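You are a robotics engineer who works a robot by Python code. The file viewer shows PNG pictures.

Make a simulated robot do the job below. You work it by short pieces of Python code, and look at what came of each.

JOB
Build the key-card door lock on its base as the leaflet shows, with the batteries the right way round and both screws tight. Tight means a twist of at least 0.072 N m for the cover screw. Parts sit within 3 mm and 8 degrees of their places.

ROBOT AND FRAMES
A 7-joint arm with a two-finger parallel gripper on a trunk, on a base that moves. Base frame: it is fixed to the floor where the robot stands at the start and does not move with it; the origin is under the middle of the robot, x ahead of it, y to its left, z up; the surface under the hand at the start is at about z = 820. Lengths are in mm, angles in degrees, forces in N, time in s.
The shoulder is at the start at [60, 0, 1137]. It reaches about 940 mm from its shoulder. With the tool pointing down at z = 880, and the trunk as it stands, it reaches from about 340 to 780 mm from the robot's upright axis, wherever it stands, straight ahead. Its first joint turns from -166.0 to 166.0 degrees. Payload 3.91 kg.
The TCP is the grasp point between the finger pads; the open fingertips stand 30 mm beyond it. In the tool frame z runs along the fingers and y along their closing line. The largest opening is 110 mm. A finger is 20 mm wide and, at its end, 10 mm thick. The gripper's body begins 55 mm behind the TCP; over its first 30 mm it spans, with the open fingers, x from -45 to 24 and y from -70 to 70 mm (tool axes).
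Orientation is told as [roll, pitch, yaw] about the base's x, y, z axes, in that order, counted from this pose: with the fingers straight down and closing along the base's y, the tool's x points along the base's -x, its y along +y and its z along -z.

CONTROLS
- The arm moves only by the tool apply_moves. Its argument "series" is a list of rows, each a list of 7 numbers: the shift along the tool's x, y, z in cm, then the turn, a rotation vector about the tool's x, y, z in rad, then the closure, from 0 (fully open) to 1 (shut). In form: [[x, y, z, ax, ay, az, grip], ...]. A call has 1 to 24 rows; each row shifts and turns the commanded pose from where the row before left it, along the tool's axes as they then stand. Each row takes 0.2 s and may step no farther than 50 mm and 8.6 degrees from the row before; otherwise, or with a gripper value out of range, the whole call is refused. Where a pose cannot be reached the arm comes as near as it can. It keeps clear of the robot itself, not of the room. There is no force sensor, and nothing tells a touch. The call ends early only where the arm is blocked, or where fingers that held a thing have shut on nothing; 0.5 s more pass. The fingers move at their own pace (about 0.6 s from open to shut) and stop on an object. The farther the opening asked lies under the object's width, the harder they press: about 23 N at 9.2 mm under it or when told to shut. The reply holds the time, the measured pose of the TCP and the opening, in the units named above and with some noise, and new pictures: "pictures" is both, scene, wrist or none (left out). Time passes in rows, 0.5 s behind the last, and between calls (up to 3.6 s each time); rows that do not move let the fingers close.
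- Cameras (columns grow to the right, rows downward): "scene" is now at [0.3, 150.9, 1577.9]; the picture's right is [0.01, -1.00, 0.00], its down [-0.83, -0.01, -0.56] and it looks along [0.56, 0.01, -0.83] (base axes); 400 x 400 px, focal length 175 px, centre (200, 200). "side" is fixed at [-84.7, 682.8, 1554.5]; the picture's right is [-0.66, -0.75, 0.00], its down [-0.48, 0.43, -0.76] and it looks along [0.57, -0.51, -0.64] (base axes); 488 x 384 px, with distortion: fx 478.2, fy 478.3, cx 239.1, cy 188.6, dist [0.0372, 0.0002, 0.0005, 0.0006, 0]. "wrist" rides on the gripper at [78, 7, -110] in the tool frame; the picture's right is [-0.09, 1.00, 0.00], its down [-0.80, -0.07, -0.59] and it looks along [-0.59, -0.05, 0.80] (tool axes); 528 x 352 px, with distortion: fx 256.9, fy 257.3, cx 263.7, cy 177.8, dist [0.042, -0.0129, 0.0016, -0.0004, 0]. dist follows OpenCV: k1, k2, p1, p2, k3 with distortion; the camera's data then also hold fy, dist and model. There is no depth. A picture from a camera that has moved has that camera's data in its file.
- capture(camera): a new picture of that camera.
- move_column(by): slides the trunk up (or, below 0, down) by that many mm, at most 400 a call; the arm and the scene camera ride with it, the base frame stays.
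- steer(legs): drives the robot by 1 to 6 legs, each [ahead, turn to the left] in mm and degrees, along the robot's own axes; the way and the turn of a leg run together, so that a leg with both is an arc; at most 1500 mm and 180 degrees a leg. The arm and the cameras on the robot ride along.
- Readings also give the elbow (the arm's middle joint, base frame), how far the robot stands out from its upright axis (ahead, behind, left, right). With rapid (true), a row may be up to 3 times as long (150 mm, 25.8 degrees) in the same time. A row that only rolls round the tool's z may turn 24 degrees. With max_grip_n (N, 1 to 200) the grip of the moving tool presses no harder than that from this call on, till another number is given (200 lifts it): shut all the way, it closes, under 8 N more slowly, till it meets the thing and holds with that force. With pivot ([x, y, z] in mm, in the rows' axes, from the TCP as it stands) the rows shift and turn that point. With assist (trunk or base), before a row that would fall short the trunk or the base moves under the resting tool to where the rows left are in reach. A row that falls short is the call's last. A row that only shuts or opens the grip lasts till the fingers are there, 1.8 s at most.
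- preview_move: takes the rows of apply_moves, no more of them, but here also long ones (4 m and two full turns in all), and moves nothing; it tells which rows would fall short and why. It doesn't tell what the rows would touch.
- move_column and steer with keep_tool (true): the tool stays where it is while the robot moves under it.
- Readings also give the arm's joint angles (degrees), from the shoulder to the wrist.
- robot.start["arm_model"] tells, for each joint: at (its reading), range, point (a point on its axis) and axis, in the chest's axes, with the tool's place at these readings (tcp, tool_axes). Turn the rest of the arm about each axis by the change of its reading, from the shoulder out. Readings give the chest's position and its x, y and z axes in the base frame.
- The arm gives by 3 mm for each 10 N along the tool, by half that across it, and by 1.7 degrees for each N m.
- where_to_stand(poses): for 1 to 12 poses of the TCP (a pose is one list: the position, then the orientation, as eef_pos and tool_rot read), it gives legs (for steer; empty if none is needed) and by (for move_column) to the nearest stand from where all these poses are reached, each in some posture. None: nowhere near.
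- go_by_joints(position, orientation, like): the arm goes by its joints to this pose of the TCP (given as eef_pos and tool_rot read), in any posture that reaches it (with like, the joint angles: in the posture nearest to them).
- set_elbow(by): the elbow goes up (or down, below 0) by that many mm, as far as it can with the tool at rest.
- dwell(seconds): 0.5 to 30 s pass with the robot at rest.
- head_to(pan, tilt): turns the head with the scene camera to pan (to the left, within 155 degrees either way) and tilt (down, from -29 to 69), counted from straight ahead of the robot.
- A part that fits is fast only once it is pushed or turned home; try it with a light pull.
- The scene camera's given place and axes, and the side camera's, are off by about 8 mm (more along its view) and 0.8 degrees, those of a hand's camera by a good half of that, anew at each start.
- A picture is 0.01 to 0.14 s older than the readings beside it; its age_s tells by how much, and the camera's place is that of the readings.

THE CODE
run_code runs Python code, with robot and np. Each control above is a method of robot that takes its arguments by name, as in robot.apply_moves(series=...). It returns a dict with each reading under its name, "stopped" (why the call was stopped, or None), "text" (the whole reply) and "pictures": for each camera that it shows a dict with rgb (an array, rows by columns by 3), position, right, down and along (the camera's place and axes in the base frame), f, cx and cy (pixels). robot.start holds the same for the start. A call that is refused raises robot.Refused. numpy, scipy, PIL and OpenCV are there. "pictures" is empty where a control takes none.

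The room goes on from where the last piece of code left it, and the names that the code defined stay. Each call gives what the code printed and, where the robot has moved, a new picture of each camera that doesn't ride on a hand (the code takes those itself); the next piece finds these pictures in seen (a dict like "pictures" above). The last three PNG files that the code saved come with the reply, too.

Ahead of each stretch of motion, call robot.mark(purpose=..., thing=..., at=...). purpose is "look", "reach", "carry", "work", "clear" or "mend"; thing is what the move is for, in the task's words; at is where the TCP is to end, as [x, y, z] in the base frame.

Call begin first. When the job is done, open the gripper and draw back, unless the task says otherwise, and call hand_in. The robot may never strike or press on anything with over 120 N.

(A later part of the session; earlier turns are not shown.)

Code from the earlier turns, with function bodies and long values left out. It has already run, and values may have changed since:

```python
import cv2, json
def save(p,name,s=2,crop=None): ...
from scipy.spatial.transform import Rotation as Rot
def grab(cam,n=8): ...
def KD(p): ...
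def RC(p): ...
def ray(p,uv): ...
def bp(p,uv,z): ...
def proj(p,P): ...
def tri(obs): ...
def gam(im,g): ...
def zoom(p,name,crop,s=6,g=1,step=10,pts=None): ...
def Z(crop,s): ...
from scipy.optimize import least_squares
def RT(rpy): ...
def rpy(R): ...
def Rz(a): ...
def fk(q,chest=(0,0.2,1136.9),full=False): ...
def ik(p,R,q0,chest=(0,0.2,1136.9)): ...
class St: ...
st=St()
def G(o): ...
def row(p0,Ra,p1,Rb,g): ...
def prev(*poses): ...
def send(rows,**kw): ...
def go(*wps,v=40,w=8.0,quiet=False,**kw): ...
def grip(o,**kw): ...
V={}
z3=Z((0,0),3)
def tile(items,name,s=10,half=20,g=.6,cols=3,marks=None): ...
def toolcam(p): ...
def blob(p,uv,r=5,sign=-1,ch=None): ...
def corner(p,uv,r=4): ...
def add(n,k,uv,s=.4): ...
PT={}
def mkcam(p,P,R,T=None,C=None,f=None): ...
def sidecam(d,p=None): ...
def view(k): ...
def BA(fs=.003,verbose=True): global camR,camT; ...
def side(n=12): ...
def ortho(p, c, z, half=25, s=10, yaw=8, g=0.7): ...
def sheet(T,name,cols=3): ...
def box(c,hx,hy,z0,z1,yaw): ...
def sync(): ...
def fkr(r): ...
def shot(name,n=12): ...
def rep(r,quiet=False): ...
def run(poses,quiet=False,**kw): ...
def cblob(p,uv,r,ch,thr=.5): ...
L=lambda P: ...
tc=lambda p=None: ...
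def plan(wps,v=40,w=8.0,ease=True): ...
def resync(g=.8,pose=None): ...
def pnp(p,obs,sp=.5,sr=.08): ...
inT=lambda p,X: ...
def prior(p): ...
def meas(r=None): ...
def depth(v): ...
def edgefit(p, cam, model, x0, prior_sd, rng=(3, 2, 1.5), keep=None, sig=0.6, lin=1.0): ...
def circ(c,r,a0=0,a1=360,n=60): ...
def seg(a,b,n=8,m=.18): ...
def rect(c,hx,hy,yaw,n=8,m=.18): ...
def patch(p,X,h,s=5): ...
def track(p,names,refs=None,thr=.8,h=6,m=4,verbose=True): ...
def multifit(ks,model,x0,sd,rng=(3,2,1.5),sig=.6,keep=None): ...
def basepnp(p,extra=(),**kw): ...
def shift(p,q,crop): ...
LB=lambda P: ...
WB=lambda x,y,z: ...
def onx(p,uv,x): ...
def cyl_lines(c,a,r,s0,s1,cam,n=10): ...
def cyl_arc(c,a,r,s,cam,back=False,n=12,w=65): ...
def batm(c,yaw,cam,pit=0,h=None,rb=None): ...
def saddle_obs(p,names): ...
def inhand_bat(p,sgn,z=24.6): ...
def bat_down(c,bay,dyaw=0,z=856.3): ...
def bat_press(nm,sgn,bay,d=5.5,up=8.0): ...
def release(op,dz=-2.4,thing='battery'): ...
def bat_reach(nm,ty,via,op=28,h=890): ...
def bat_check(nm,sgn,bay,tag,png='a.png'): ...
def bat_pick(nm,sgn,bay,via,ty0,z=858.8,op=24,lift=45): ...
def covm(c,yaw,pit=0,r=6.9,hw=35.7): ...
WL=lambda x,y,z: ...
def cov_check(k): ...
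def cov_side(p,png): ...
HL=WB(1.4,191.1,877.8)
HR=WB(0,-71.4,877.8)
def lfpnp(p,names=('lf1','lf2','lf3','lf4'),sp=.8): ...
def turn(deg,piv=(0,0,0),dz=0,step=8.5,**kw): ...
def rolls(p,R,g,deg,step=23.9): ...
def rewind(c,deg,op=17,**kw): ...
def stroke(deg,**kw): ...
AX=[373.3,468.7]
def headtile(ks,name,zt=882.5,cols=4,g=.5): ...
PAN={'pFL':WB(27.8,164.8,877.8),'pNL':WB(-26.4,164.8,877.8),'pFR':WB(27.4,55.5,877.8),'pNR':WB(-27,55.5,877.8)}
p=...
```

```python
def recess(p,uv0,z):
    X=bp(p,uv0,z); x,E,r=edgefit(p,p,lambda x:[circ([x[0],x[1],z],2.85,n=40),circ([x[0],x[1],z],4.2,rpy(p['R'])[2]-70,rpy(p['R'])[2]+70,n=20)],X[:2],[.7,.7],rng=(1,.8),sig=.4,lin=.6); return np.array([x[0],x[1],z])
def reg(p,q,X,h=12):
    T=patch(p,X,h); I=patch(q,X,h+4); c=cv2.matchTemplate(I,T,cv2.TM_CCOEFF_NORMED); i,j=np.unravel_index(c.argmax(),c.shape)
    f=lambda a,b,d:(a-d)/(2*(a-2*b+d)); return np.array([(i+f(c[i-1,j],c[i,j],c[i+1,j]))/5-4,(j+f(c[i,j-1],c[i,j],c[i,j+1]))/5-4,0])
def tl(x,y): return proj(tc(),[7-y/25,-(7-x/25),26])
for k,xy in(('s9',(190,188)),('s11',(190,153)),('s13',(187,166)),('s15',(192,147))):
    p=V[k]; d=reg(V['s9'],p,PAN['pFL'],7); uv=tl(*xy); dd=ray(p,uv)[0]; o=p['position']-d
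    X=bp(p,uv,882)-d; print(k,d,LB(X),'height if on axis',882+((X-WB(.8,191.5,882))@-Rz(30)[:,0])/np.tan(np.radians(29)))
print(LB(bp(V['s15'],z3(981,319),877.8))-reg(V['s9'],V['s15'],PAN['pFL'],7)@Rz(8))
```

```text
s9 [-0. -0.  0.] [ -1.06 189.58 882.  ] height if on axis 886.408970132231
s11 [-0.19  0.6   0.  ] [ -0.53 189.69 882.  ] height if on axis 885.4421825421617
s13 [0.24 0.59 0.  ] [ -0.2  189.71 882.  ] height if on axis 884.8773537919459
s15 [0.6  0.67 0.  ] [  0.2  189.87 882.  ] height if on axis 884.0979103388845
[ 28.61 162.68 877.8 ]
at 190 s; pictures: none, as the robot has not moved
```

```python
def stroke(deg,z=None,**kw):
    q=st.p.copy(); q[2]=q[2] if z is None else z
    return run(([(q,st.R,st.g)] if z is not None else [])+[(q,st.R,1.)]+rolls(q,st.R,1.,deg),**kw)
def yawdiff(a,b):
    # small camera motion between two pictures at nearly one pose, from patches; returns tool-frame shift and turn about z
    p,q=V[a],V[b]; g=cv2.cvtColor(gam(p['rgb'],.6),cv2.COLOR_RGB2GRAY); m=np.zeros(g.shape,np.uint8); m[14:195,14:514]=1; m[105:,160:360]=0
    cs=cv2.goodFeaturesToTrack(g,60,.01,12,mask=m,blockSize=7); g2=cv2.cvtColor(gam(q['rgb'],.6),cv2.COLOR_RGB2GRAY)
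    c2,ok,er=cv2.calcOpticalFlowPyrLK(g,g2,cs,None,winSize=(17,17),maxLevel=1); cs=cs[ok[:,0]>0,0];c2=c2[ok[:,0]>0,0]; X=[]
    for uv in cs:
        d=ray(p,uv)[0]; o=p['position']; x=bp(p,uv,877.8); l=LB(x)
        if not(abs(l[0])<38 and -89<l[1]<209):
            x=bp(p,uv,845); l=LB(x)
            if not(abs(l[0])<56 and -106<l[1]<226):
                x=bp(p,uv,823); l=L(x)
                if l[0]>519 and l[1]>122: n=Rz(8)@[.8742,0,-.4855]; x=o+d*((WL(519,0,822)-o)@n)/(d@n)
                elif l[0]<285 or l[1]>590: x=bp(p,uv,0)
        X.append(x)
    X=np.array(X); s=least_squares(lambda d:np.r_[((proj(mkcam(p,p['P']+p['R']@d[:3],p['R']@Rot.from_rotvec(np.radians(d[3:])).as_matrix()),X)-c2)/.08).ravel(),d[3:5]/.3],np.zeros(6),loss='cauchy')
    return s.x,np.sqrt(np.linalg.inv(s.jac.T@s.jac)[5,5])
stroke(310,908.4); p=shot('s16',20); lfpnp(p)
grip(24,quiet=True); shot('s17',30); print('spring back',yawdiff('s16','s17'))
run(rolls(st.p,st.R,st.g,-310),quiet=True); p=shot('s18',40); print(LB(p['P']))
headtile(['s13','s15','s18','s14','s16','s17'],'a.png',g=.8,cols=3)
```

```text
t 193.9 cmd [373.3 468.7 908.4] [   0.    0. -100.] | eef err [-1.6 -0.4 -0.4] fk err [-0.94 -0.27  2.07] rot err [-0.15  0.03 -0.4 ] | open 8.2 q [-55.8, 48.9, 0.8, 91.4, -1.0, 39.8, 157.5] chest [-0.0, -0.4, 1139.3]
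pnp [-0.03  0.58 -0.39 -0.01 -0.02  0.02] res 0.54 P-cmd [-1.01  0.81  0.32]
['lf2', 'lf3', 'lf4'] tcp [  0.68 192.3  908.72] [   0.01   -0.16 -100.38]
spring back (array([-0.17, -0.08,  0.33, -0.12, -0.07, -0.5 ]), np.float64(0.012499847740745602))
[  0.16 190.19 908.5 ]
at 198 s; pictures: scene, side, a.png
```

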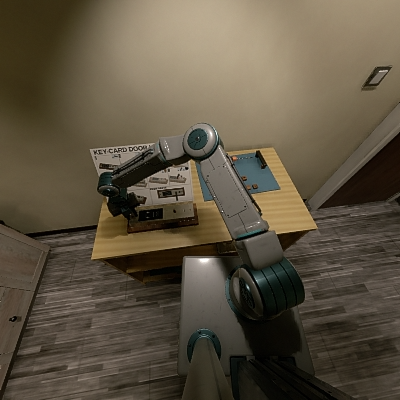

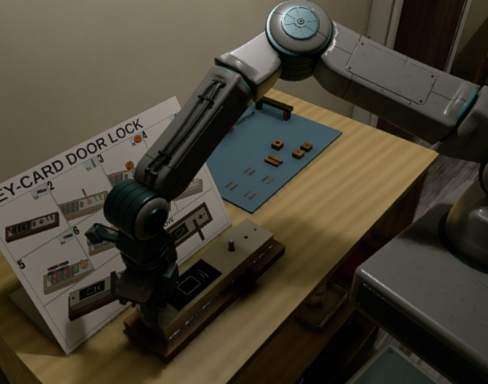

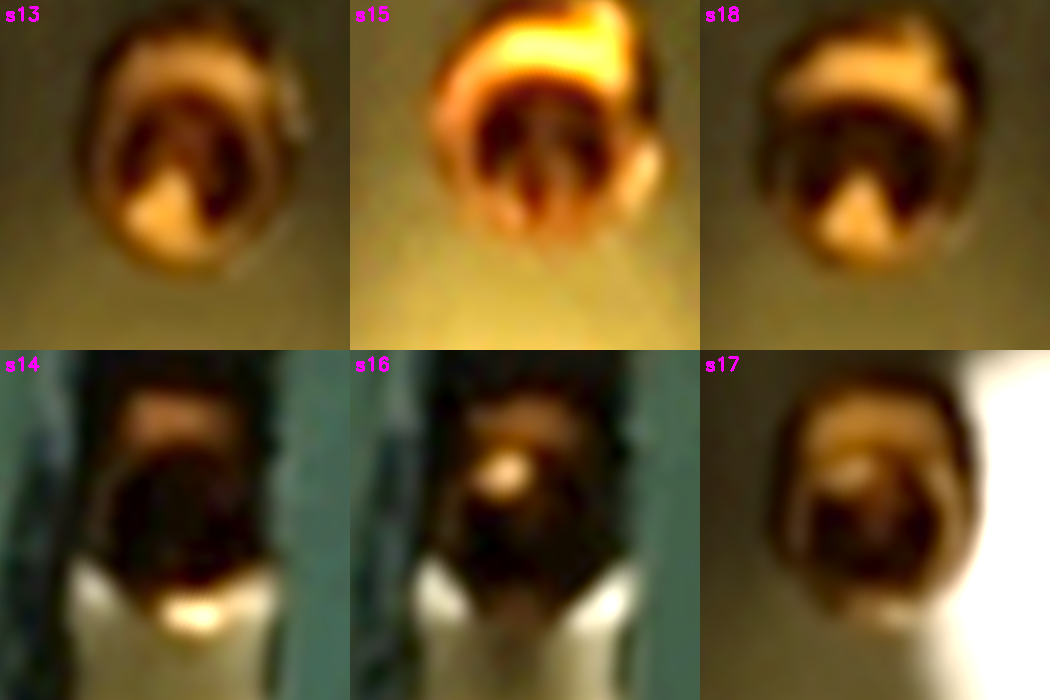

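```python
stroke(310); p=shot('s19',20); lfpnp(p)
rewind(st.p,310,op=24,quiet=True); p=shot('s20',40); print(LB(p['P']))
headtile(['s15','s18','s20','s16','s19'],'a.png',g=.8,cols=3)
for k,xy in(('s18',(168,168)),):
    p=V[k]; d=reg(V['s9'],p,PAN['pFL'],7); X=bp(p,tl(*xy),882)-d; print(k,LB(X),880.3+((X-WB(.8,191.5,882))@-Rz(30)[:,0])/np.tan(np.radians(29)))
```

```text
t 202.0 cmd [373.3 468.7 908.4] [   0.    0. -100.] | eef err [-1.6 -0.8 -0.7] fk err [-0.46 -0.94 -0.42] rot err [-0.19  0.17 -0.16] | open 8.2 q [-54.7, 48.9, 2.2, 91.5, -2.5, 39.9, 158.2] chest [0.3, 0.3, 1137.2]
pnp [-0.05  0.29 -0.25 -0.04  0.01  0.03] res 0.66 P-cmd [-0.52 -0.47 -0.63]
['lf2', 'lf3', 'lf4'] tcp [  0.99 190.96 907.77] [  -0.13   -0.26 -100.13]
[  0.14 191.13 907.87]
s18 [  0.05 190.64 882.  ] 882.1396708073103
at 205 s; pictures: scene, side, a.png
```

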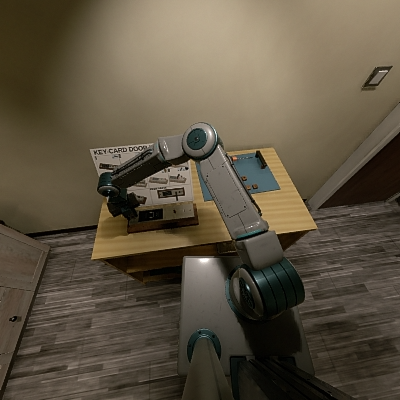

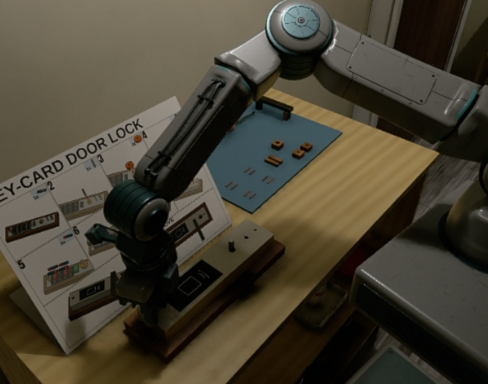

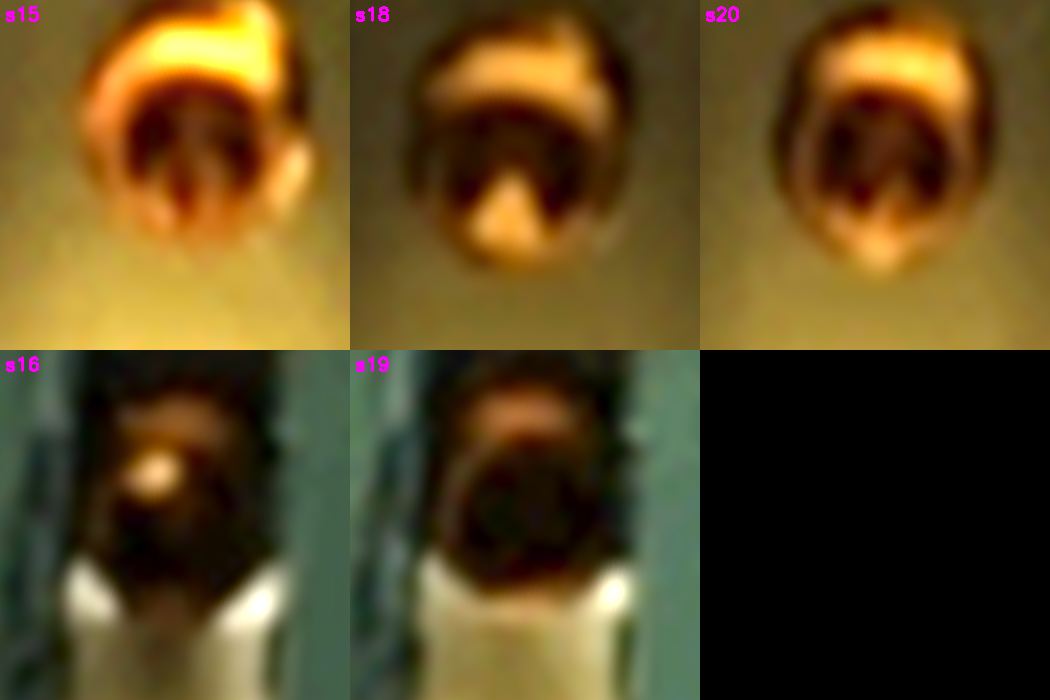

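```python
run([(st.p+[0,0,.3],st.R,1.)]+rolls(st.p+[0,0,.3],st.R,1.,130,13),max_grip_n=20); p=shot('s21',20)
rewind(st.p,130,op=24,quiet=True); p=shot('s22',40); print(LB(p['P']))
headtile(['s18','s20','s22'],'a.png',g=.8,cols=3)
tile([(V[k],(262,140)) for k in('s18','s20','s22')],'b.png',18,14,.45,3)
```

```text
t 208.5 cmd [373.3 468.7 908.7] [ 0.  0. 80.] | eef err [ 0.  -1.3 -0.6] fk err [-2.18 -0.89 -1.33] rot err [-0.01  0.13 -0.1 ] | open 8.0 q [-28.8, 57.4, 41.9, 91.6, -47.0, 50.0, 9.3] chest [-1.2, -0.4, 1136.2]
[  1.12 190.38 907.66]
at 211 s; pictures: scene, side, a.png, b.png
```

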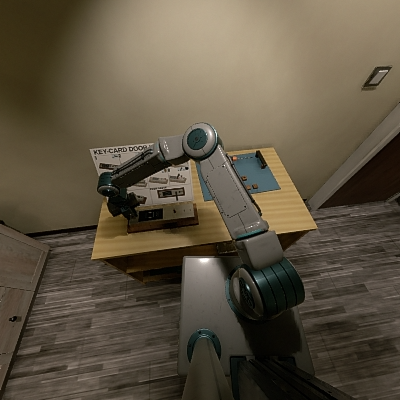

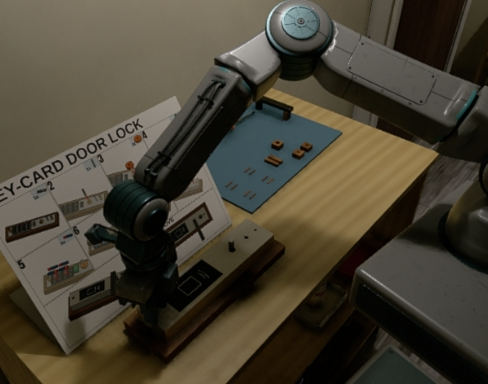

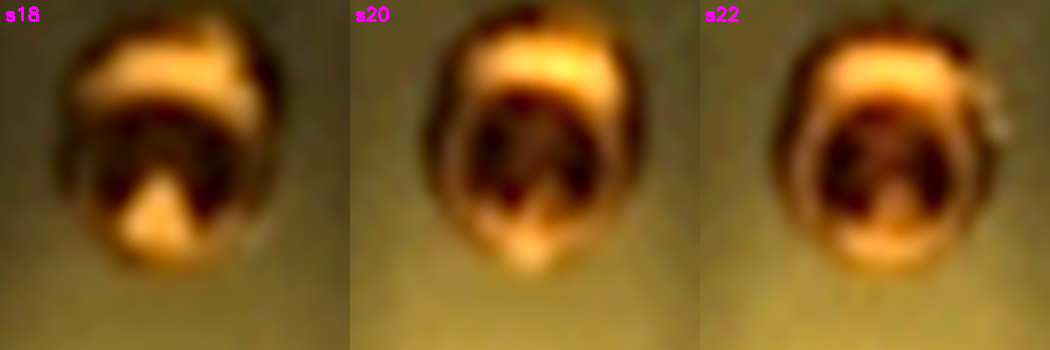

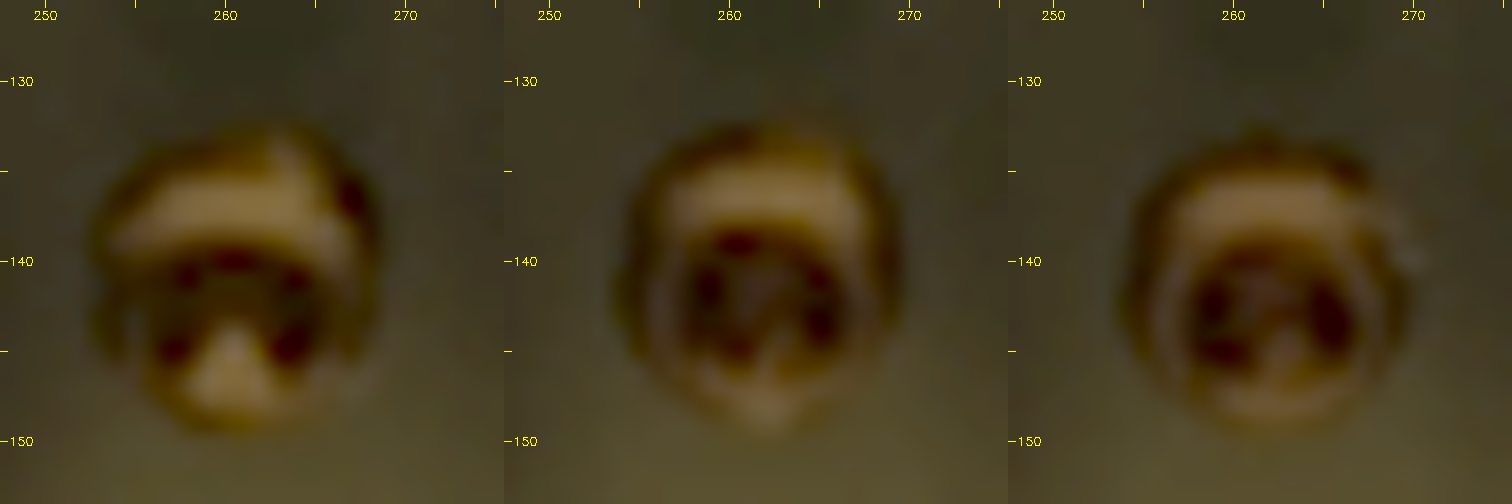

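```python
run([(st.p,st.R,1.)]+rolls(st.p,st.R,1.,35,9),quiet=True)
rewind(st.p,35,op=24,quiet=True); p=shot('s23',40); print(LB(p['P']))
headtile(['s20','s22','s23'],'a.png',g=.8,cols=3)
tile([(V[k],(262,140)) for k in('s20','s22','s23')],'b.png',18,14,.45,3)
```

```text
[  0.8  190.47 907.6 ]
at 215 s; pictures: scene, side, a.png, b.png
```

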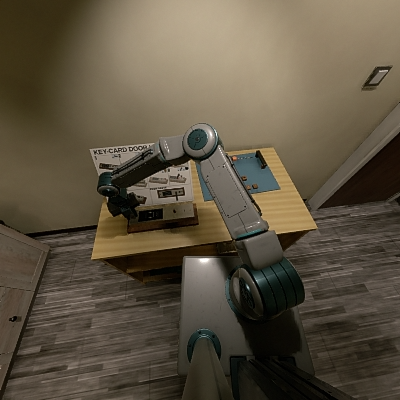

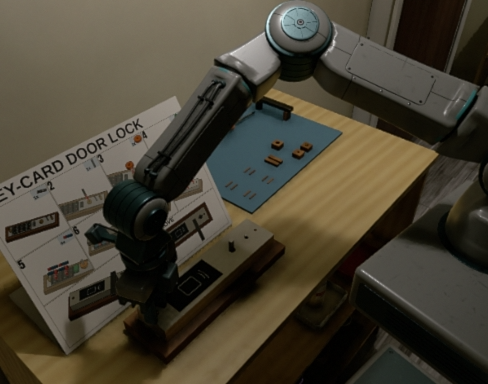

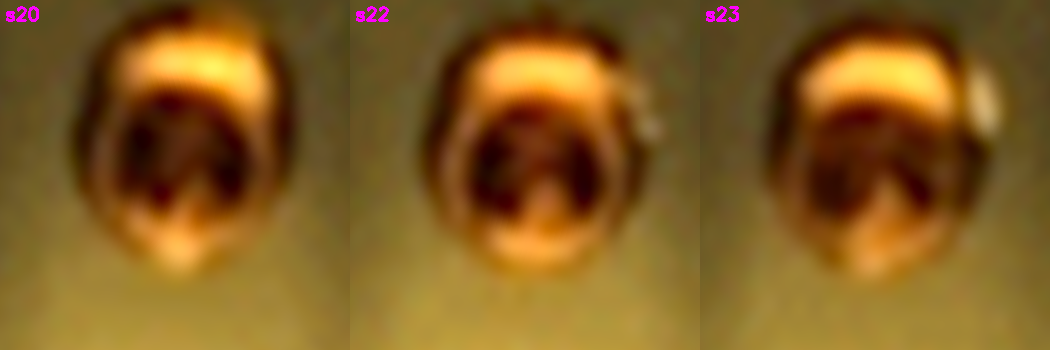

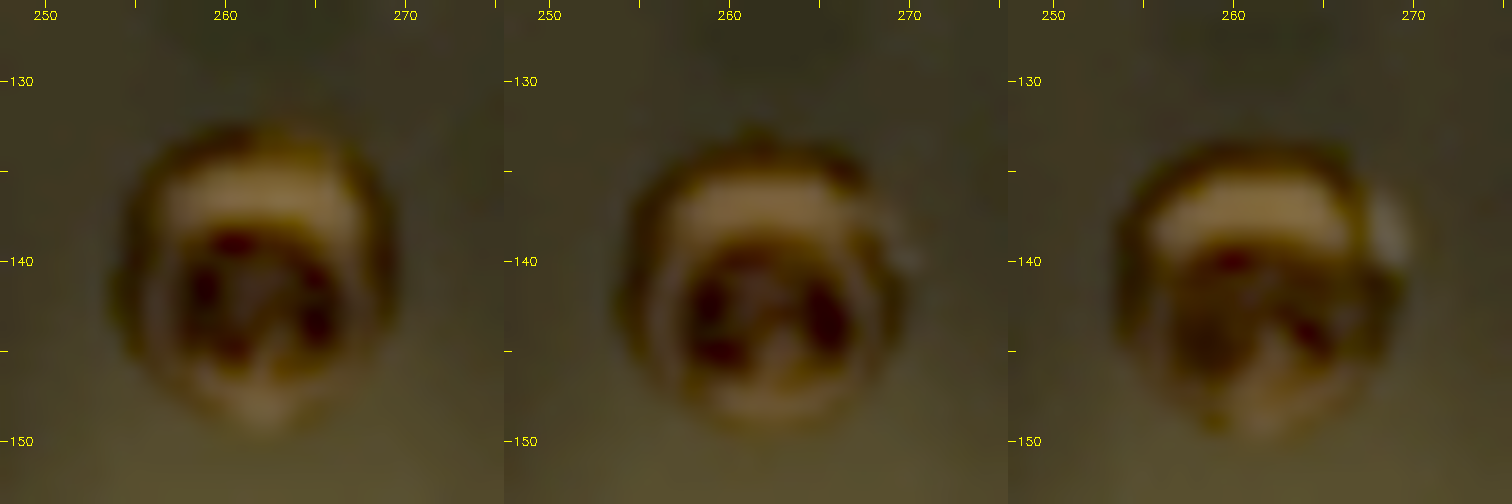

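```python
robot.mark(purpose='clear',thing='cover screw',at=[373,469,950])
go((st.p+[2,-10,48],None,18),v=28,quiet=True); shot('s24',20)
s=PT['scrR']; robot.mark(purpose='reach',thing='cover screw',at=[float(s[0]),float(s[1]),871.])
go(([440,180,962],[0,0,175],18),([s[0]-8,s[1]+18,915],[0,0,142],18),([s[0],s[1],888],[0,0,140],18,18),v=42)
p=shot('t0',16); pnp(p,track(p,['spB','bL2','r4','r3']),.8,.1); print(p['P'],inT(p,s))
tile([(p,(261,135),[proj(p,[s[0],s[1],845.2])],[proj(p,circ([s[0],s[1],845.2],4.3))]),(V['s24'],proj(V['s24'],HL))],'a.png',14,25,.5,2)
```

```text
t 220.7 cmd [ 575.72 -133.52  888.  ] [  0.   0. 140.] | eef err [ 0.38 -1.18  0.6 ] fk err [ 0.81 -0.25 -0.16] rot err [0.22 0.11 0.18] | open 18.0 q [49.4, 62.3, 51.4, 98.2, -60.8, 52.2, -111.5] chest [0.7, 0.2, 1137.1]
  spB d0 0.99 [ 0.6 -0.2];  r4 s0 0.99 [0.4 1. ];
pnp [-0.51  0.39 -0.44 -0.05  0.    0.01] res 0.32 P-cmd [ 0.03 -0.41 -0.37]
[ 575.75 -133.94  887.63] [-0.14 -0.26 42.07]
at 221 s; pictures: scene, side, a.png
```

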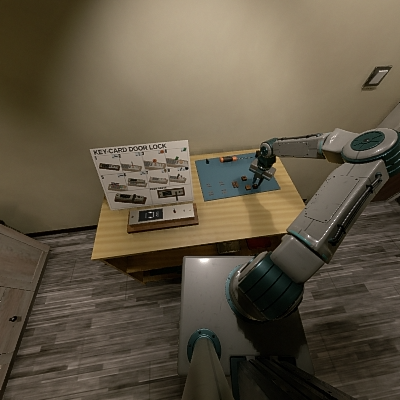

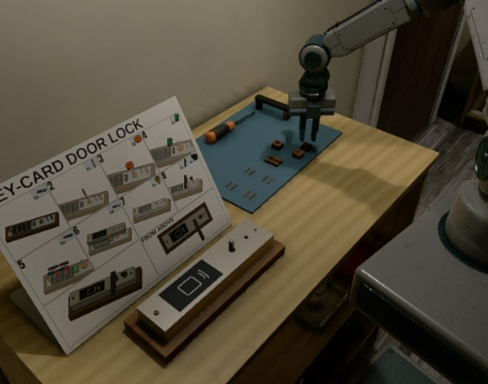

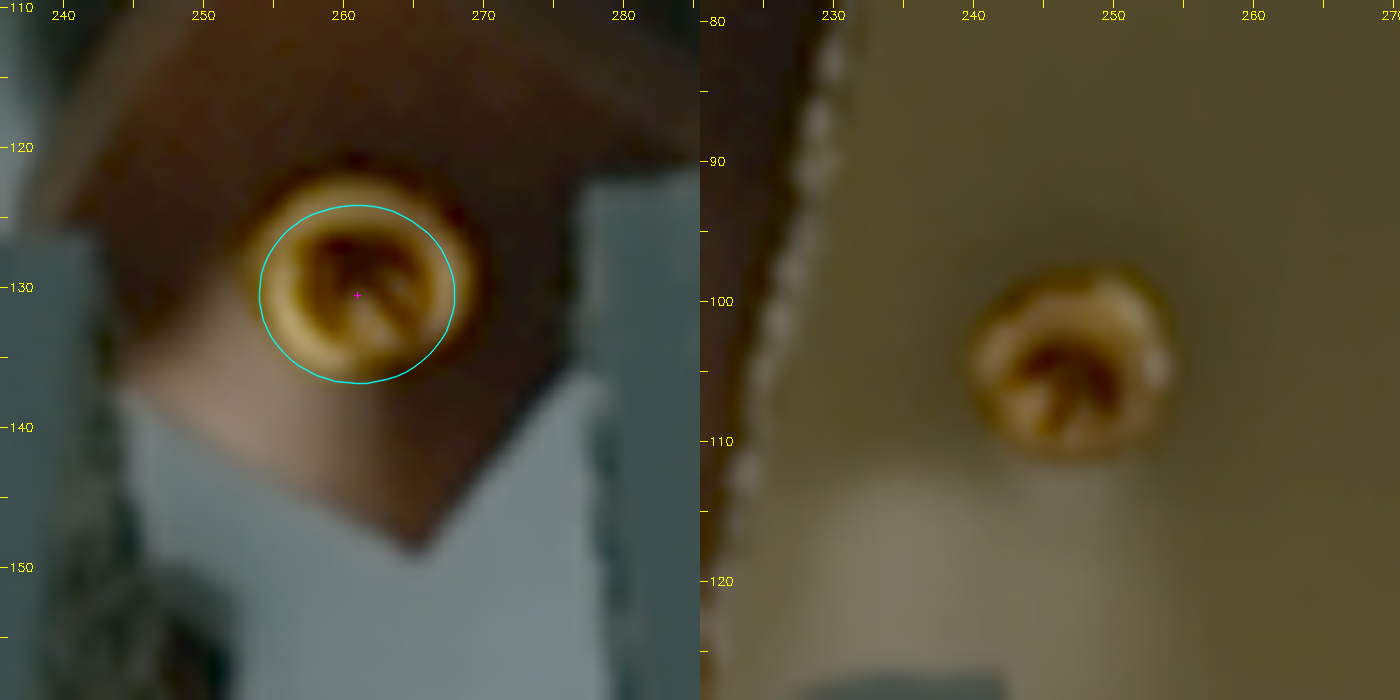

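```python
s=bp(p,(261.3,130.1),845.2); resync(.9,(p['P'],p['R']))
go(([s[0],s[1],871.4],[0,0,140],15),v=9,quiet=True); shot('t1')
r=grip(0); shot('t2'); assert 6.5<r['opening']<10
robot.mark(purpose='carry',thing='cover screw',at=[float(HR[0]),float(HR[1]),912.])
go((st.p+[0,0,35],None,None,16),([440,140,950],[0,0,185]),(HR+[0,0,58],[0,0,195],None,22),v=36)
p=shot('t3',20); lfpnp(p); save(gam(p['rgb'],.6),'a.png',3)
tile([(V[k],(261,135),None,[proj(tc(),circ([0,0,26],4.4))]) for k in('t1','t2','t3')],'b.png',10,26,.45,3)
```

```text
t 222.1 cmd [ 575.84 -133.9   871.4 ] [  0.   0. 140.] | eef err [-0.64  0.3   0.9 ] fk err [0.76 0.57 0.51] rot err [-0.24 -0.36 -0.28] | open 7.9 q [48.4, 63.2, 49.6, 98.4, -62.5, 50.1, -109.7] chest [0.8, 0.2, 1137.0]
t 226.2 cmd [408.31 208.28 935.8 ] [   0.    0. -165.] | eef err [-0.01 -0.28 -1.4 ] fk err [ 0.65  0.72 -1.71] rot err [ 0.02 -0.18 -0.17] | open 7.9 q [19.3, 53.9, 64.2, 124.9, -69.0, 51.2, -105.2] chest [0.8, 0.1, 1136.7]
[] tcp [  0.6  -71.33 934.22] [   0.03    0.18 -165.17]
at 226 s; pictures: scene, side, a.png, b.png
```

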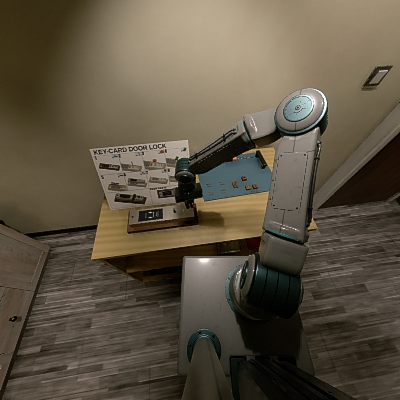

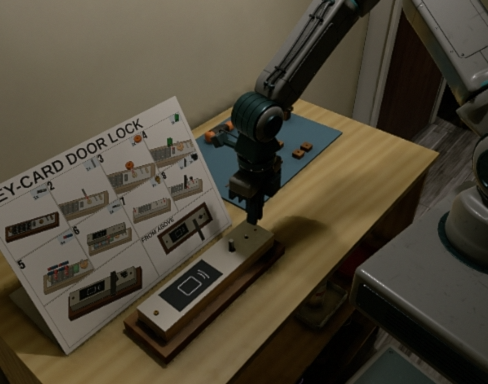

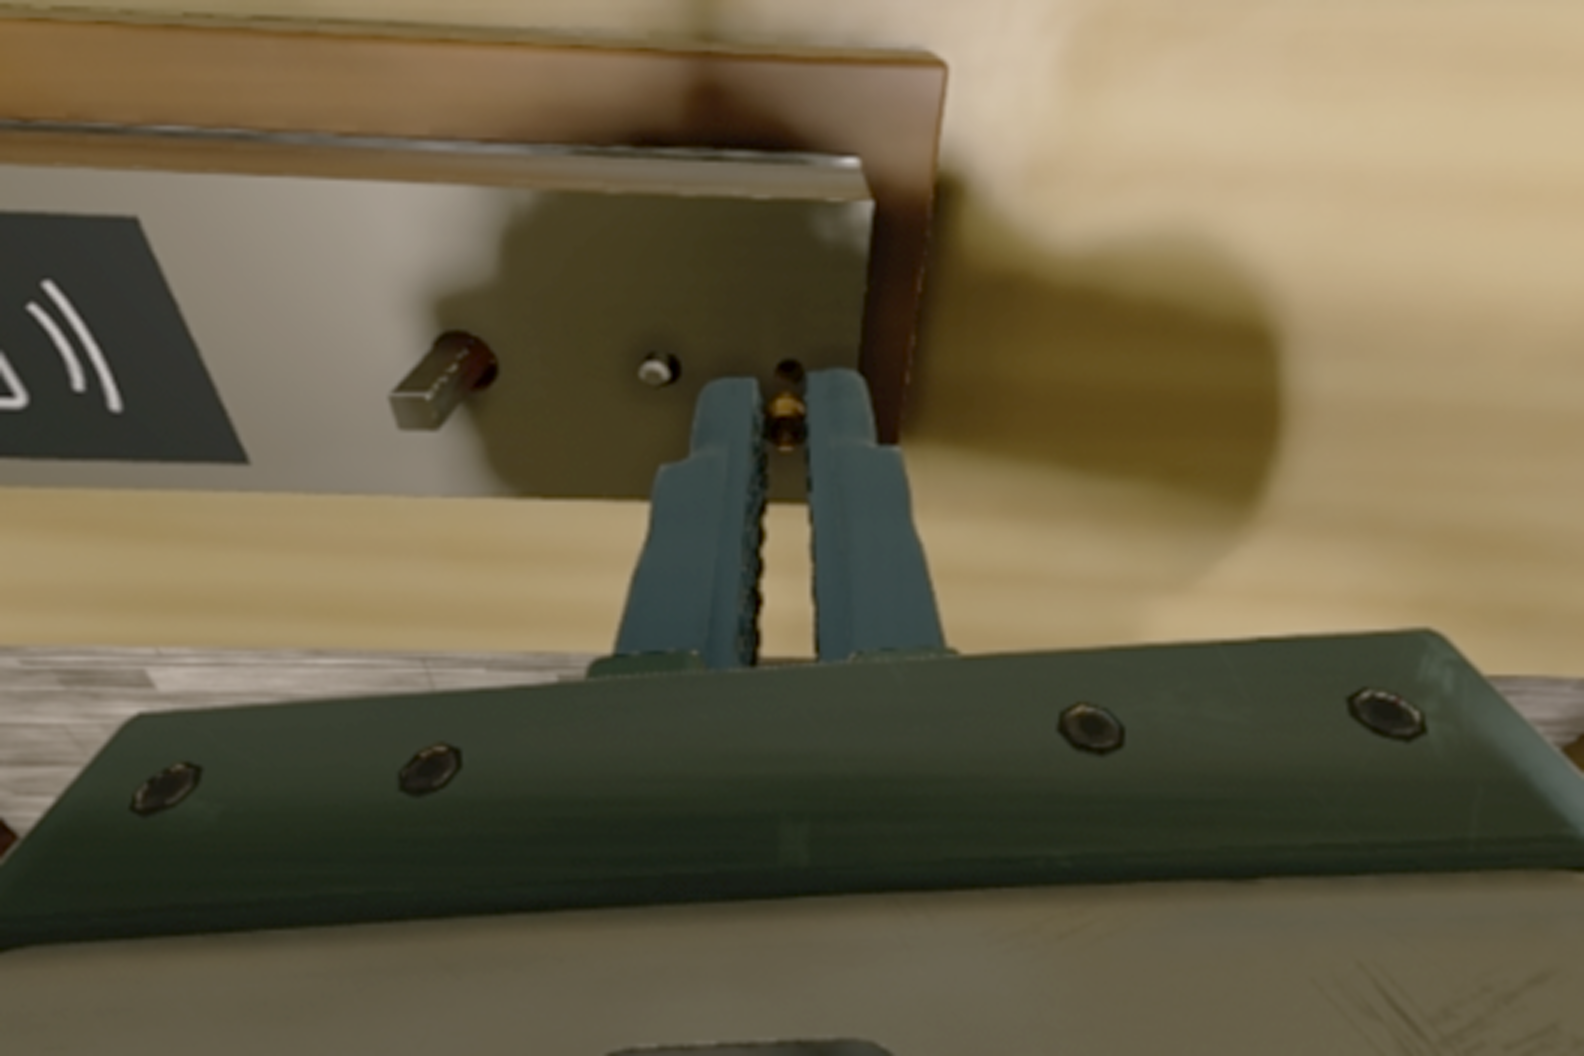

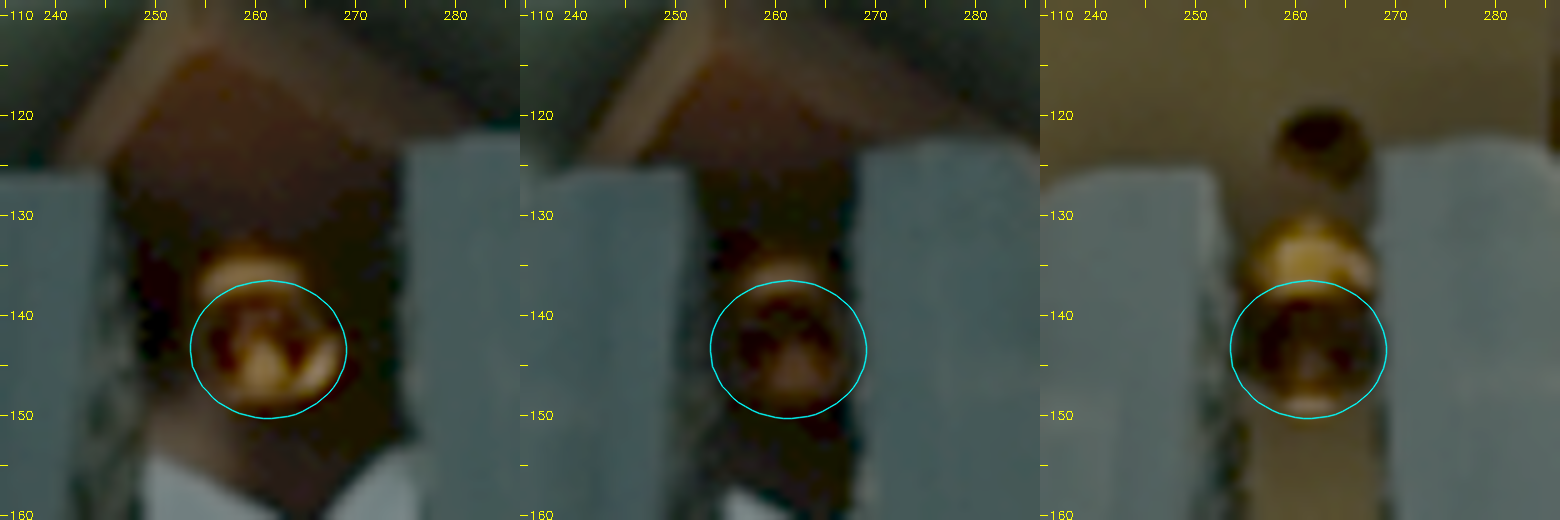

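```python
pnp(p,[('pin',z3(653,375))],.8,.1)
h=bp(p,(262.3,123.3),877.8); print(LB(h),inT(p,h),LB(bp(p,z3(418,415),902.5)))
scT=np.array([.25,0,37.]); d=h-(p['P']+p['R']@scT); print(d)
go((st.p+[d[0],d[1],d[2]+5],None,None,7),(st.p+[d[0],d[1],d[2]-4.7],None,None,3.3))
p=shot('t4',20); uv=blob(p,proj(p,PT['pin']),6,1); pnp(p,[('pin',uv)],.8,.1); print(LB(p['P']))
tile([(V[k],(261,135),[proj(V[k],h)]) for k in('t3','t4')],'b.png',12,30,.4,2)
```

```text
pnp [ 0.53 -0.22 -0.27 -0.01 -0.01 -0.  ] res 0.09 P-cmd [ 1.12 -0.06 -1.85]
[ -0.37 -72.23 877.8 ] [-1.72  0.39 56.14] [ -0.21  -1.41 902.5 ]
[ -1.74  -0.88 -19.15]
t 227.9 cmd [406.58 207.4  911.95] [   0.    0. -165.] | eef err [-0.68  1.4   1.25] fk err [ 1.6   0.95 -0.39] rot err [ 0.1  -0.3  -0.19] | open 7.9 q [17.5, 55.6, 60.9, 125.1, -72.6, 49.1, -102.8] chest [0.6, 0.4, 1136.8]
pnp [-0.94 -0.22  0.43  0.    0.01  0.01] res 0.13 P-cmd [0.01 0.77 0.45]
[ -1.73 -71.26 912.4 ]
at 228 s; pictures: scene, side, b.png
```

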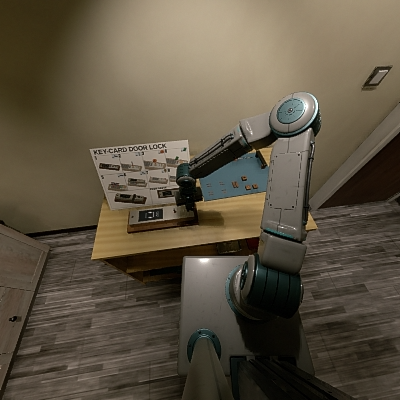

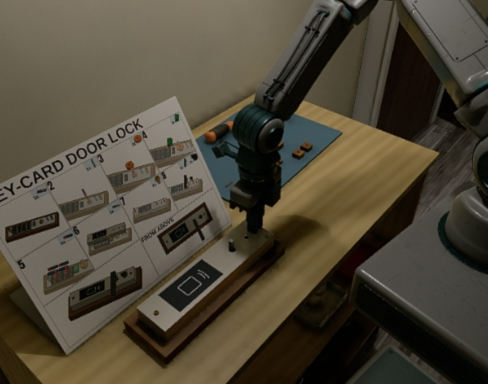

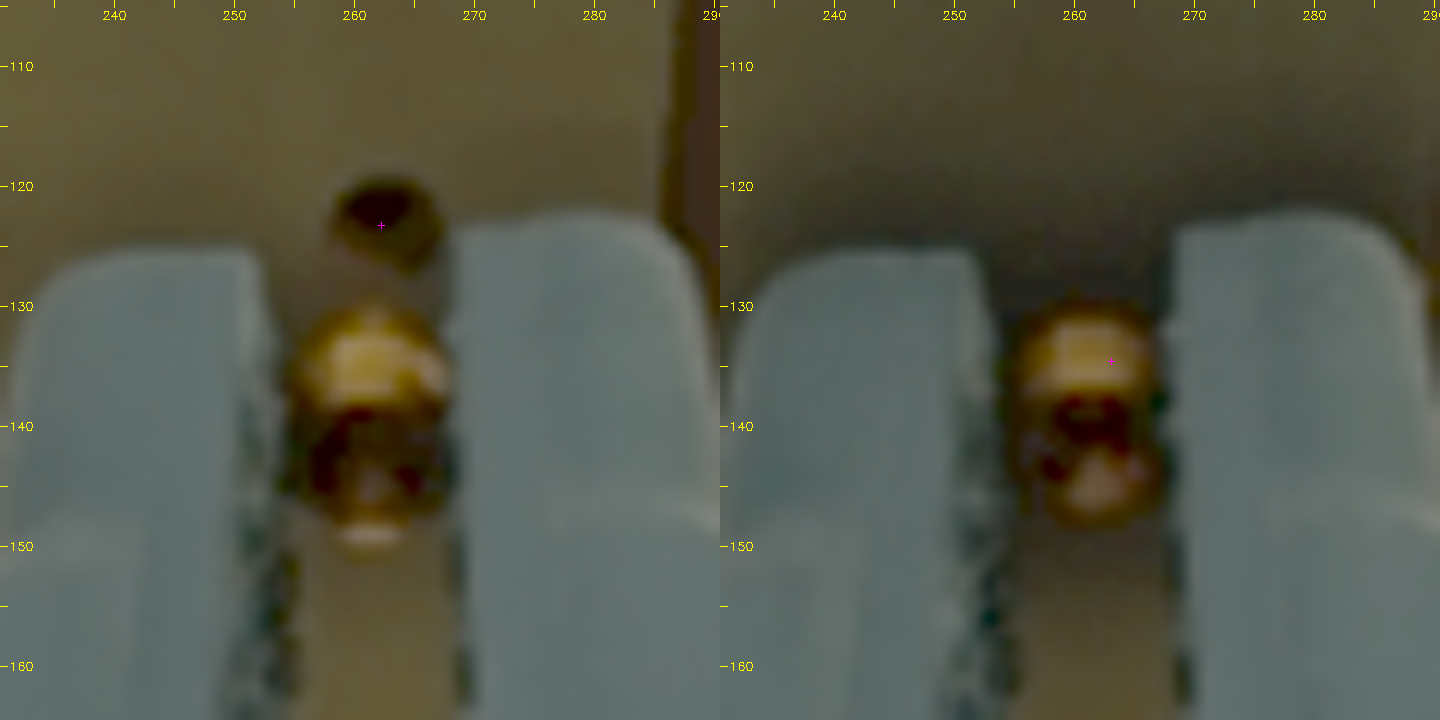

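```python
import inspect
print(st.p, rpy(st.R), st.g)
print(st.last['text'] if isinstance(st.last,dict) else st.last)
```

```text
[406.58 207.4  911.95] [   0.    0. -165.] 1.0
time_s: 227.9
eef_pos: [405.9, 208.8, 913.2]
tool_rot: [0.0, 0.3, -165.2]
opening: 7.9
joint angles: [17.5, 55.6, 60.9, 125.1, -72.6, 49.1, -102.8]
elbow: [377.7, -64.1, 1338.3]
joints allow a turn about the tool's z of: [360.0, -70.0]
trunk travel left (down, up): [-582.0, 28.0]
robot x, y, heading: [-3.5, -3.3, 0.1]
stands out: [509.0, 250.0, 268.0, 258.0]
chest position: [0.6, 0.4, 1136.8]
chest axes: [[1.0, 0.0001, 0.0001], [-0.0001, 1.0, -0.0001], [-0.0001, 0.0001, 1.0]]
head pan, tilt: [0.6, 56.1]
at 228 s; pictures: none, as the robot has not moved
```

```python
robot.mark(purpose='work',thing='screw',at=[407.5,208.0,911.0])
turn(150,(0.6,0,0),-0.6)
shot('u1')
turn(110,(0.6,0,0),-0.5)
shot('u2')
print(st.p,rpy(st.R)); print(st.last['text'])
headtile(['t4','u1','u2'],'h.png',g=.8,cols=3)
save(V['u2']['rgb'],'u2.png') if save.__code__.co_varnames[0]!='p' else None
```

```text
t 231.9 cmd [407.58 207.98 911.35] [ 0.  0. 45.] | eef err [0.62 0.72 0.85] fk err [ 1.5   0.45 -0.57] rot err [ 0.08 -0.26 -0.07] | open 7.9 q [0.2, 40.9, 37.1, 124.9, -51.3, 30.5, 31.6] chest [0.7, 0.7, 1137.4]
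t 234.8 cmd [407.41 207.01 910.85] [  0.   0. -65.] | eef err [1.89 1.19 0.65] fk err [0.8  0.86 0.89] rot err [-0.3  -0.03 -0.15] | open 7.9 q [-21.0, 34.9, 11.6, 124.7, -18.5, 22.1, 113.0] chest [-0.3, 0.5, 1137.5]
[407.41 207.01 910.85] [  0.   0. -65.]
time_s: 234.8
eef_pos: [409.3, 208.2, 911.5]
tool_rot: [-0.1, -0.3, -65.1]
opening: 7.9
joint angles: [-21.0, 34.9, 11.6, 124.7, -18.5, 22.1, 113.0]
elbow: [286.3, 95.6, 1426.6]
joints allow a turn about the tool's z of: [140.0, -330.0]
trunk travel left (down, up): [-582.0, 28.0]
robot x, y, heading: [-3.5, -3.3, 0.1]
stands out: [469.0, 250.0, 308.0, 258.0]
chest position: [-0.3, 0.5, 1137.5]
chest axes: [[1.0, 0.0001, 0.0], [-0.0001, 1.0, -0.0004], [0.0, 0.0004, 1.0]]
head pan, tilt: [0.6, 56.1]
at 235 s; pictures: scene, side, h.png
```

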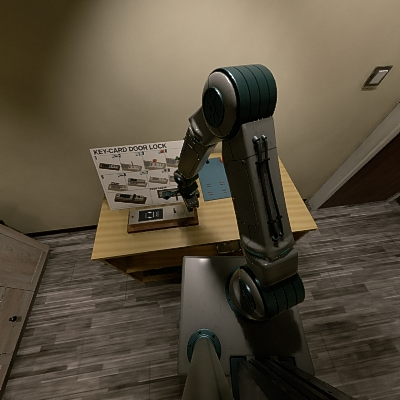

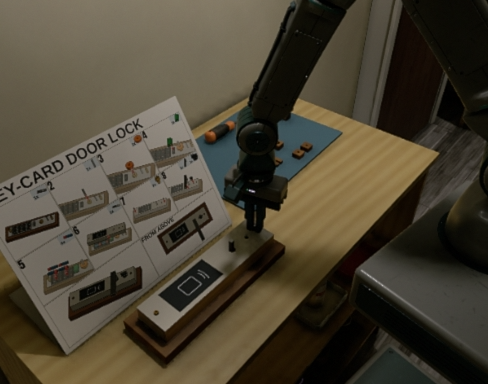

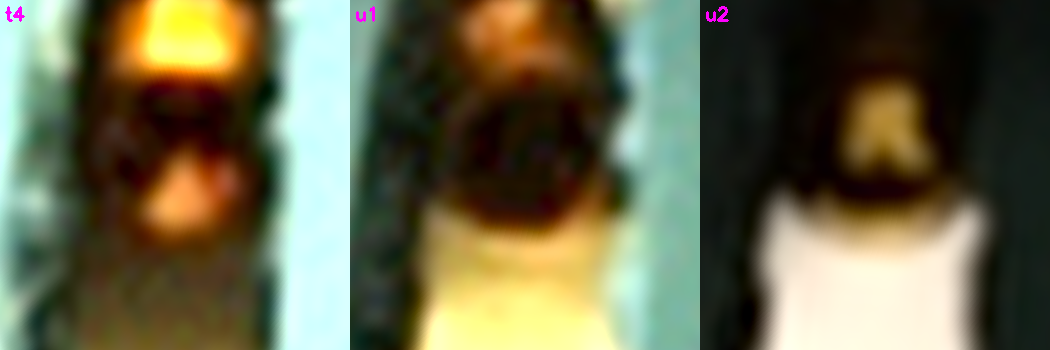

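```python
turn(42,(0.6,0,0),-0.1)
shot('u3')
run([(st.p+[0,0,3.3],st.R,1.)])
shot('u4')
for k in ['u3','u4']:
    p=V[k]; print(k,'cmd',p['cp'],'P',p['P'],'fk',p['fk'][0],'eef',p['ep'],'op',p['op'])
sheet([cv2.resize(V[k]['rgb'],None,fx=1.5,fy=1.5,interpolation=cv2.INTER_CUBIC) for k in ['u3','u4']],'u.png',2)
for l in st.log[-40:]:
    r=l['r']; print(r['time_s'],l['p'],rpy(l['R']),np.array(r['eef_pos'])-l['p'],fkr(r)[0]-l['p'],r['opening'],r['joint angles'][-1])
```

```text
t 236.1 cmd [406.98 206.98 910.75] [   0.    0. -107.] | eef err [-0.18  0.72  0.35] fk err [0.23 0.97 1.01] rot err [-0.19 -0.2  -0.23] | open 7.9 q [-28.8, 34.2, 2.6, 125.0, -5.0, 20.8, 142.8] chest [-0.2, 0.4, 1137.3]
t 236.5 cmd [406.98 206.98 914.05] [   0.    0. -107.] | eef err [-0.18  0.72 -2.95] fk err [ 0.82  1.63 -1.99] rot err [-0.15 -0.22 -0.29] | open 7.9 q [-28.7, 34.1, 2.7, 125.0, -5.0, 20.8, 142.8] chest [0.2, 0.8, 1137.1]
u3 cmd [406.98 206.98 910.75] P [407.05 207.54 911.46] fk [407.21 207.96 911.76] eef [406.8 207.7 911.1] op 7.9
u4 cmd [406.98 206.98 914.05] P [407.33 207.86 911.57] fk [407.8  208.61 912.06] eef [406.8 207.7 911.1] op 7.9
137.0 [389.99 334.56 885.  ] [ 0.    0.   97.93] [-0.19 -0.96  1.3 ] [ 0.55 -1.04  0.66] 71.6 -8.4
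137.4 [390.74 334.97 885.  ] [ 0.    0.   97.79] [ 0.76 -1.07  1.5 ] [ 1.02 -1.67  0.19] 71.6 -8.3
138.0 [390.74 334.97 885.6 ] [ 0.    0.   97.79] [ 0.96 -0.97  0.8 ] [ 1.41 -1.38 -0.38] 85.6 -7.8
139.4 [390.74 334.97 950.6 ] [ 0.    0.   97.79] [ 1.06 -1.37  1.1 ] [ 0.89 -0.66 -0.22] 85.6 -13.2
143.2 [568.67 -94.13 888.  ] [  0.   0. 145.] [1.13 0.23 2.4 ] [ 0.32 -1.85  1.23] 17.7 -110.9
144.4 [568.47 -94.68 871.  ] [  0.   0. 145.] [0.23 0.98 1.1 ] [-0.73 -0.15  1.57] 15.0 -109.8
145.4 [568.88 -94.97 870.1 ] [  0.   0. 145.] [-0.28  1.07  2.  ] [-1.21 -0.44  1.9 ] 8.0 -110.1
150.7 [373.17 468.42 933.8 ] [   0.    0. -125.] [-0.67 -0.22 -1.2 ] [-1.41 -1.42 -0.92] 8.0 -135.2
151.8 [373.27 467.24 919.87] [   0.    0. -125.] [-1.07 -0.74 -2.17] [-0.67 -1.2  -1.23] 8.0 -134.9
153.1 [372.54 467.74 911.37] [   0.    0. -125.] [0.86 0.56 0.33] [-1.15 -1.38  0.62] 8.0 -134.7
158.5 [373.79 469.27 910.87] [ 0.  0. 35.] [-0.29 -0.27  0.23] [-0.55 -1.1   0.68] 8.0 48.1
162.0 [373.15 467.93 910.57] [   0.    0. -100.] [-1.65  0.17 -0.07] [-1.11 -0.09  0.47] 8.0 156.9
162.9 [373.15 467.93 913.87] [   0.    0. -100.] [-1.55  0.17 -3.37] [-1.29  0.31 -2.36] 8.0 156.7
163.6 [373.15 467.93 912.27] [   0.    0. -100.] [-0.85 -0.23  0.23] [-1.32  0.85  0.68] 16.9 156.4
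166.9 [373.3 468.7 910.8] [   0.    0. -150.] [-0.6 -0.3 -0.3] [-1.96 -1.13 -1.3 ] 16.9 -111.2
171.1 [373.3 468.7 910.8] [   0.    0. -100.] [ 0.2  0.4 -2.5] [-1.4  -0.93 -1.14] 7.9 157.6
174.6 [373.3 468.7 910. ] [   0.    0. -150.] [-2.2 -1.   0.7] [-2.29 -0.82  0.64] 24.3 -110.8
178.7 [373.3 468.7 910. ] [   0.    0. -100.] [-0.6  0.2 -0.2] [-1.82 -1.65 -0.69] 8.1 157.8
182.3 [373.3 468.7 909.5] [   0.    0. -150.] [-0.7  0.5  0.3] [-1.47 -1.41  0.38] 24.1 -110.5
186.2 [373.3 468.7 909.5] [   0.    0. -100.] [-0.3  0.2 -0.7] [-0.32 -1.56 -1.25] 7.9 158.1
189.8 [373.3 468.7 909.2] [   0.    0. -150.] [-1.5  0.4  0.8] [-1.35 -1.4  -0.86] 23.9 -110.5
193.9 [373.3 468.7 908.4] [   0.    0. -100.] [-1.6 -0.4 -0.4] [-0.94 -0.27  2.07] 8.2 157.5
195.0 [373.3 468.7 908.4] [   0.    0. -100.] [-1.6 -0.7 -0.7] [-1.25 -1.06  0.68] 24.2 157.1
198.1 [373.3 468.7 908.4] [   0.    0. -150.] [-1.7 -0.9 -0.6] [-0.61 -1.5   1.  ] 24.2 -110.8
202.0 [373.3 468.7 908.4] [   0.    0. -100.] [-1.6 -0.8 -0.7] [-0.46 -0.94 -0.42] 8.2 158.2
205.5 [373.3 468.7 908.4] [   0.    0. -150.] [-2.  -0.8 -0.8] [-1.15 -0.13 -0.29] 24.3 -110.8
208.5 [373.3 468.7 908.7] [ 0.  0. 80.] [ 0.  -1.3 -0.6] [-2.18 -0.89 -1.33] 8.0 9.3
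210.6 [373.3 468.7 908.7] [   0.    0. -150.] [ 0.6 -1.1 -1.3] [-0.99 -0.94 -0.9 ] 24.2 -110.8
213.1 [373.3 468.7 908.7] [  0.   0. 175.] [ 0.5 -1.4 -1.2] [-1.52 -1.29 -1.42] 7.9 -77.4
215.0 [373.3 468.7 908.7] [   0.    0. -150.] [ 0.8 -1.2 -1.3] [-2.05 -0.87 -1.34] 23.9 -110.3
216.1 [375.3 458.7 956.7] [   0.    0. -150.] [-0.7 -1.4 -1.1] [-1.63 -1.69 -1.28] 18.0 -111.9
220.7 [ 575.72 -133.52  888.  ] [  0.   0. 140.] [ 0.38 -1.18  0.6 ] [ 0.81 -0.25 -0.16] 18.0 -111.5
221.5 [ 575.84 -133.9   871.4 ] [  0.   0. 140.] [-0.84  0.6   0.9 ] [0.17 0.98 0.37] 14.8 -109.6
222.1 [ 575.84 -133.9   871.4 ] [  0.   0. 140.] [-0.64  0.3   0.9 ] [0.76 0.57 0.51] 7.9 -109.7
226.2 [408.31 208.28 935.8 ] [   0.    0. -165.] [-0.01 -0.28 -1.4 ] [ 0.65  0.72 -1.71] 7.9 -105.2
227.9 [406.58 207.4  911.95] [   0.    0. -165.] [-0.68  1.4   1.25] [ 1.6   0.95 -0.39] 7.9 -102.8
231.9 [407.58 207.98 911.35] [ 0.  0. 45.] [0.62 0.72 0.85] [ 1.5   0.45 -0.57] 7.9 31.6
234.8 [407.41 207.01 910.85] [  0.   0. -65.] [1.89 1.19 0.65] [0.8  0.86 0.89] 7.9 113.0
236.1 [406.98 206.98 910.75] [   0.    0. -107.] [-0.18  0.72  0.35] [0.23 0.97 1.01] 7.9 142.8
236.5 [406.98 206.98 914.05] [   0.    0. -107.] [-0.18  0.72 -2.95] [ 0.82  1.63 -1.99] 7.9 142.8
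at 237 s; pictures: scene, side, u.png
```

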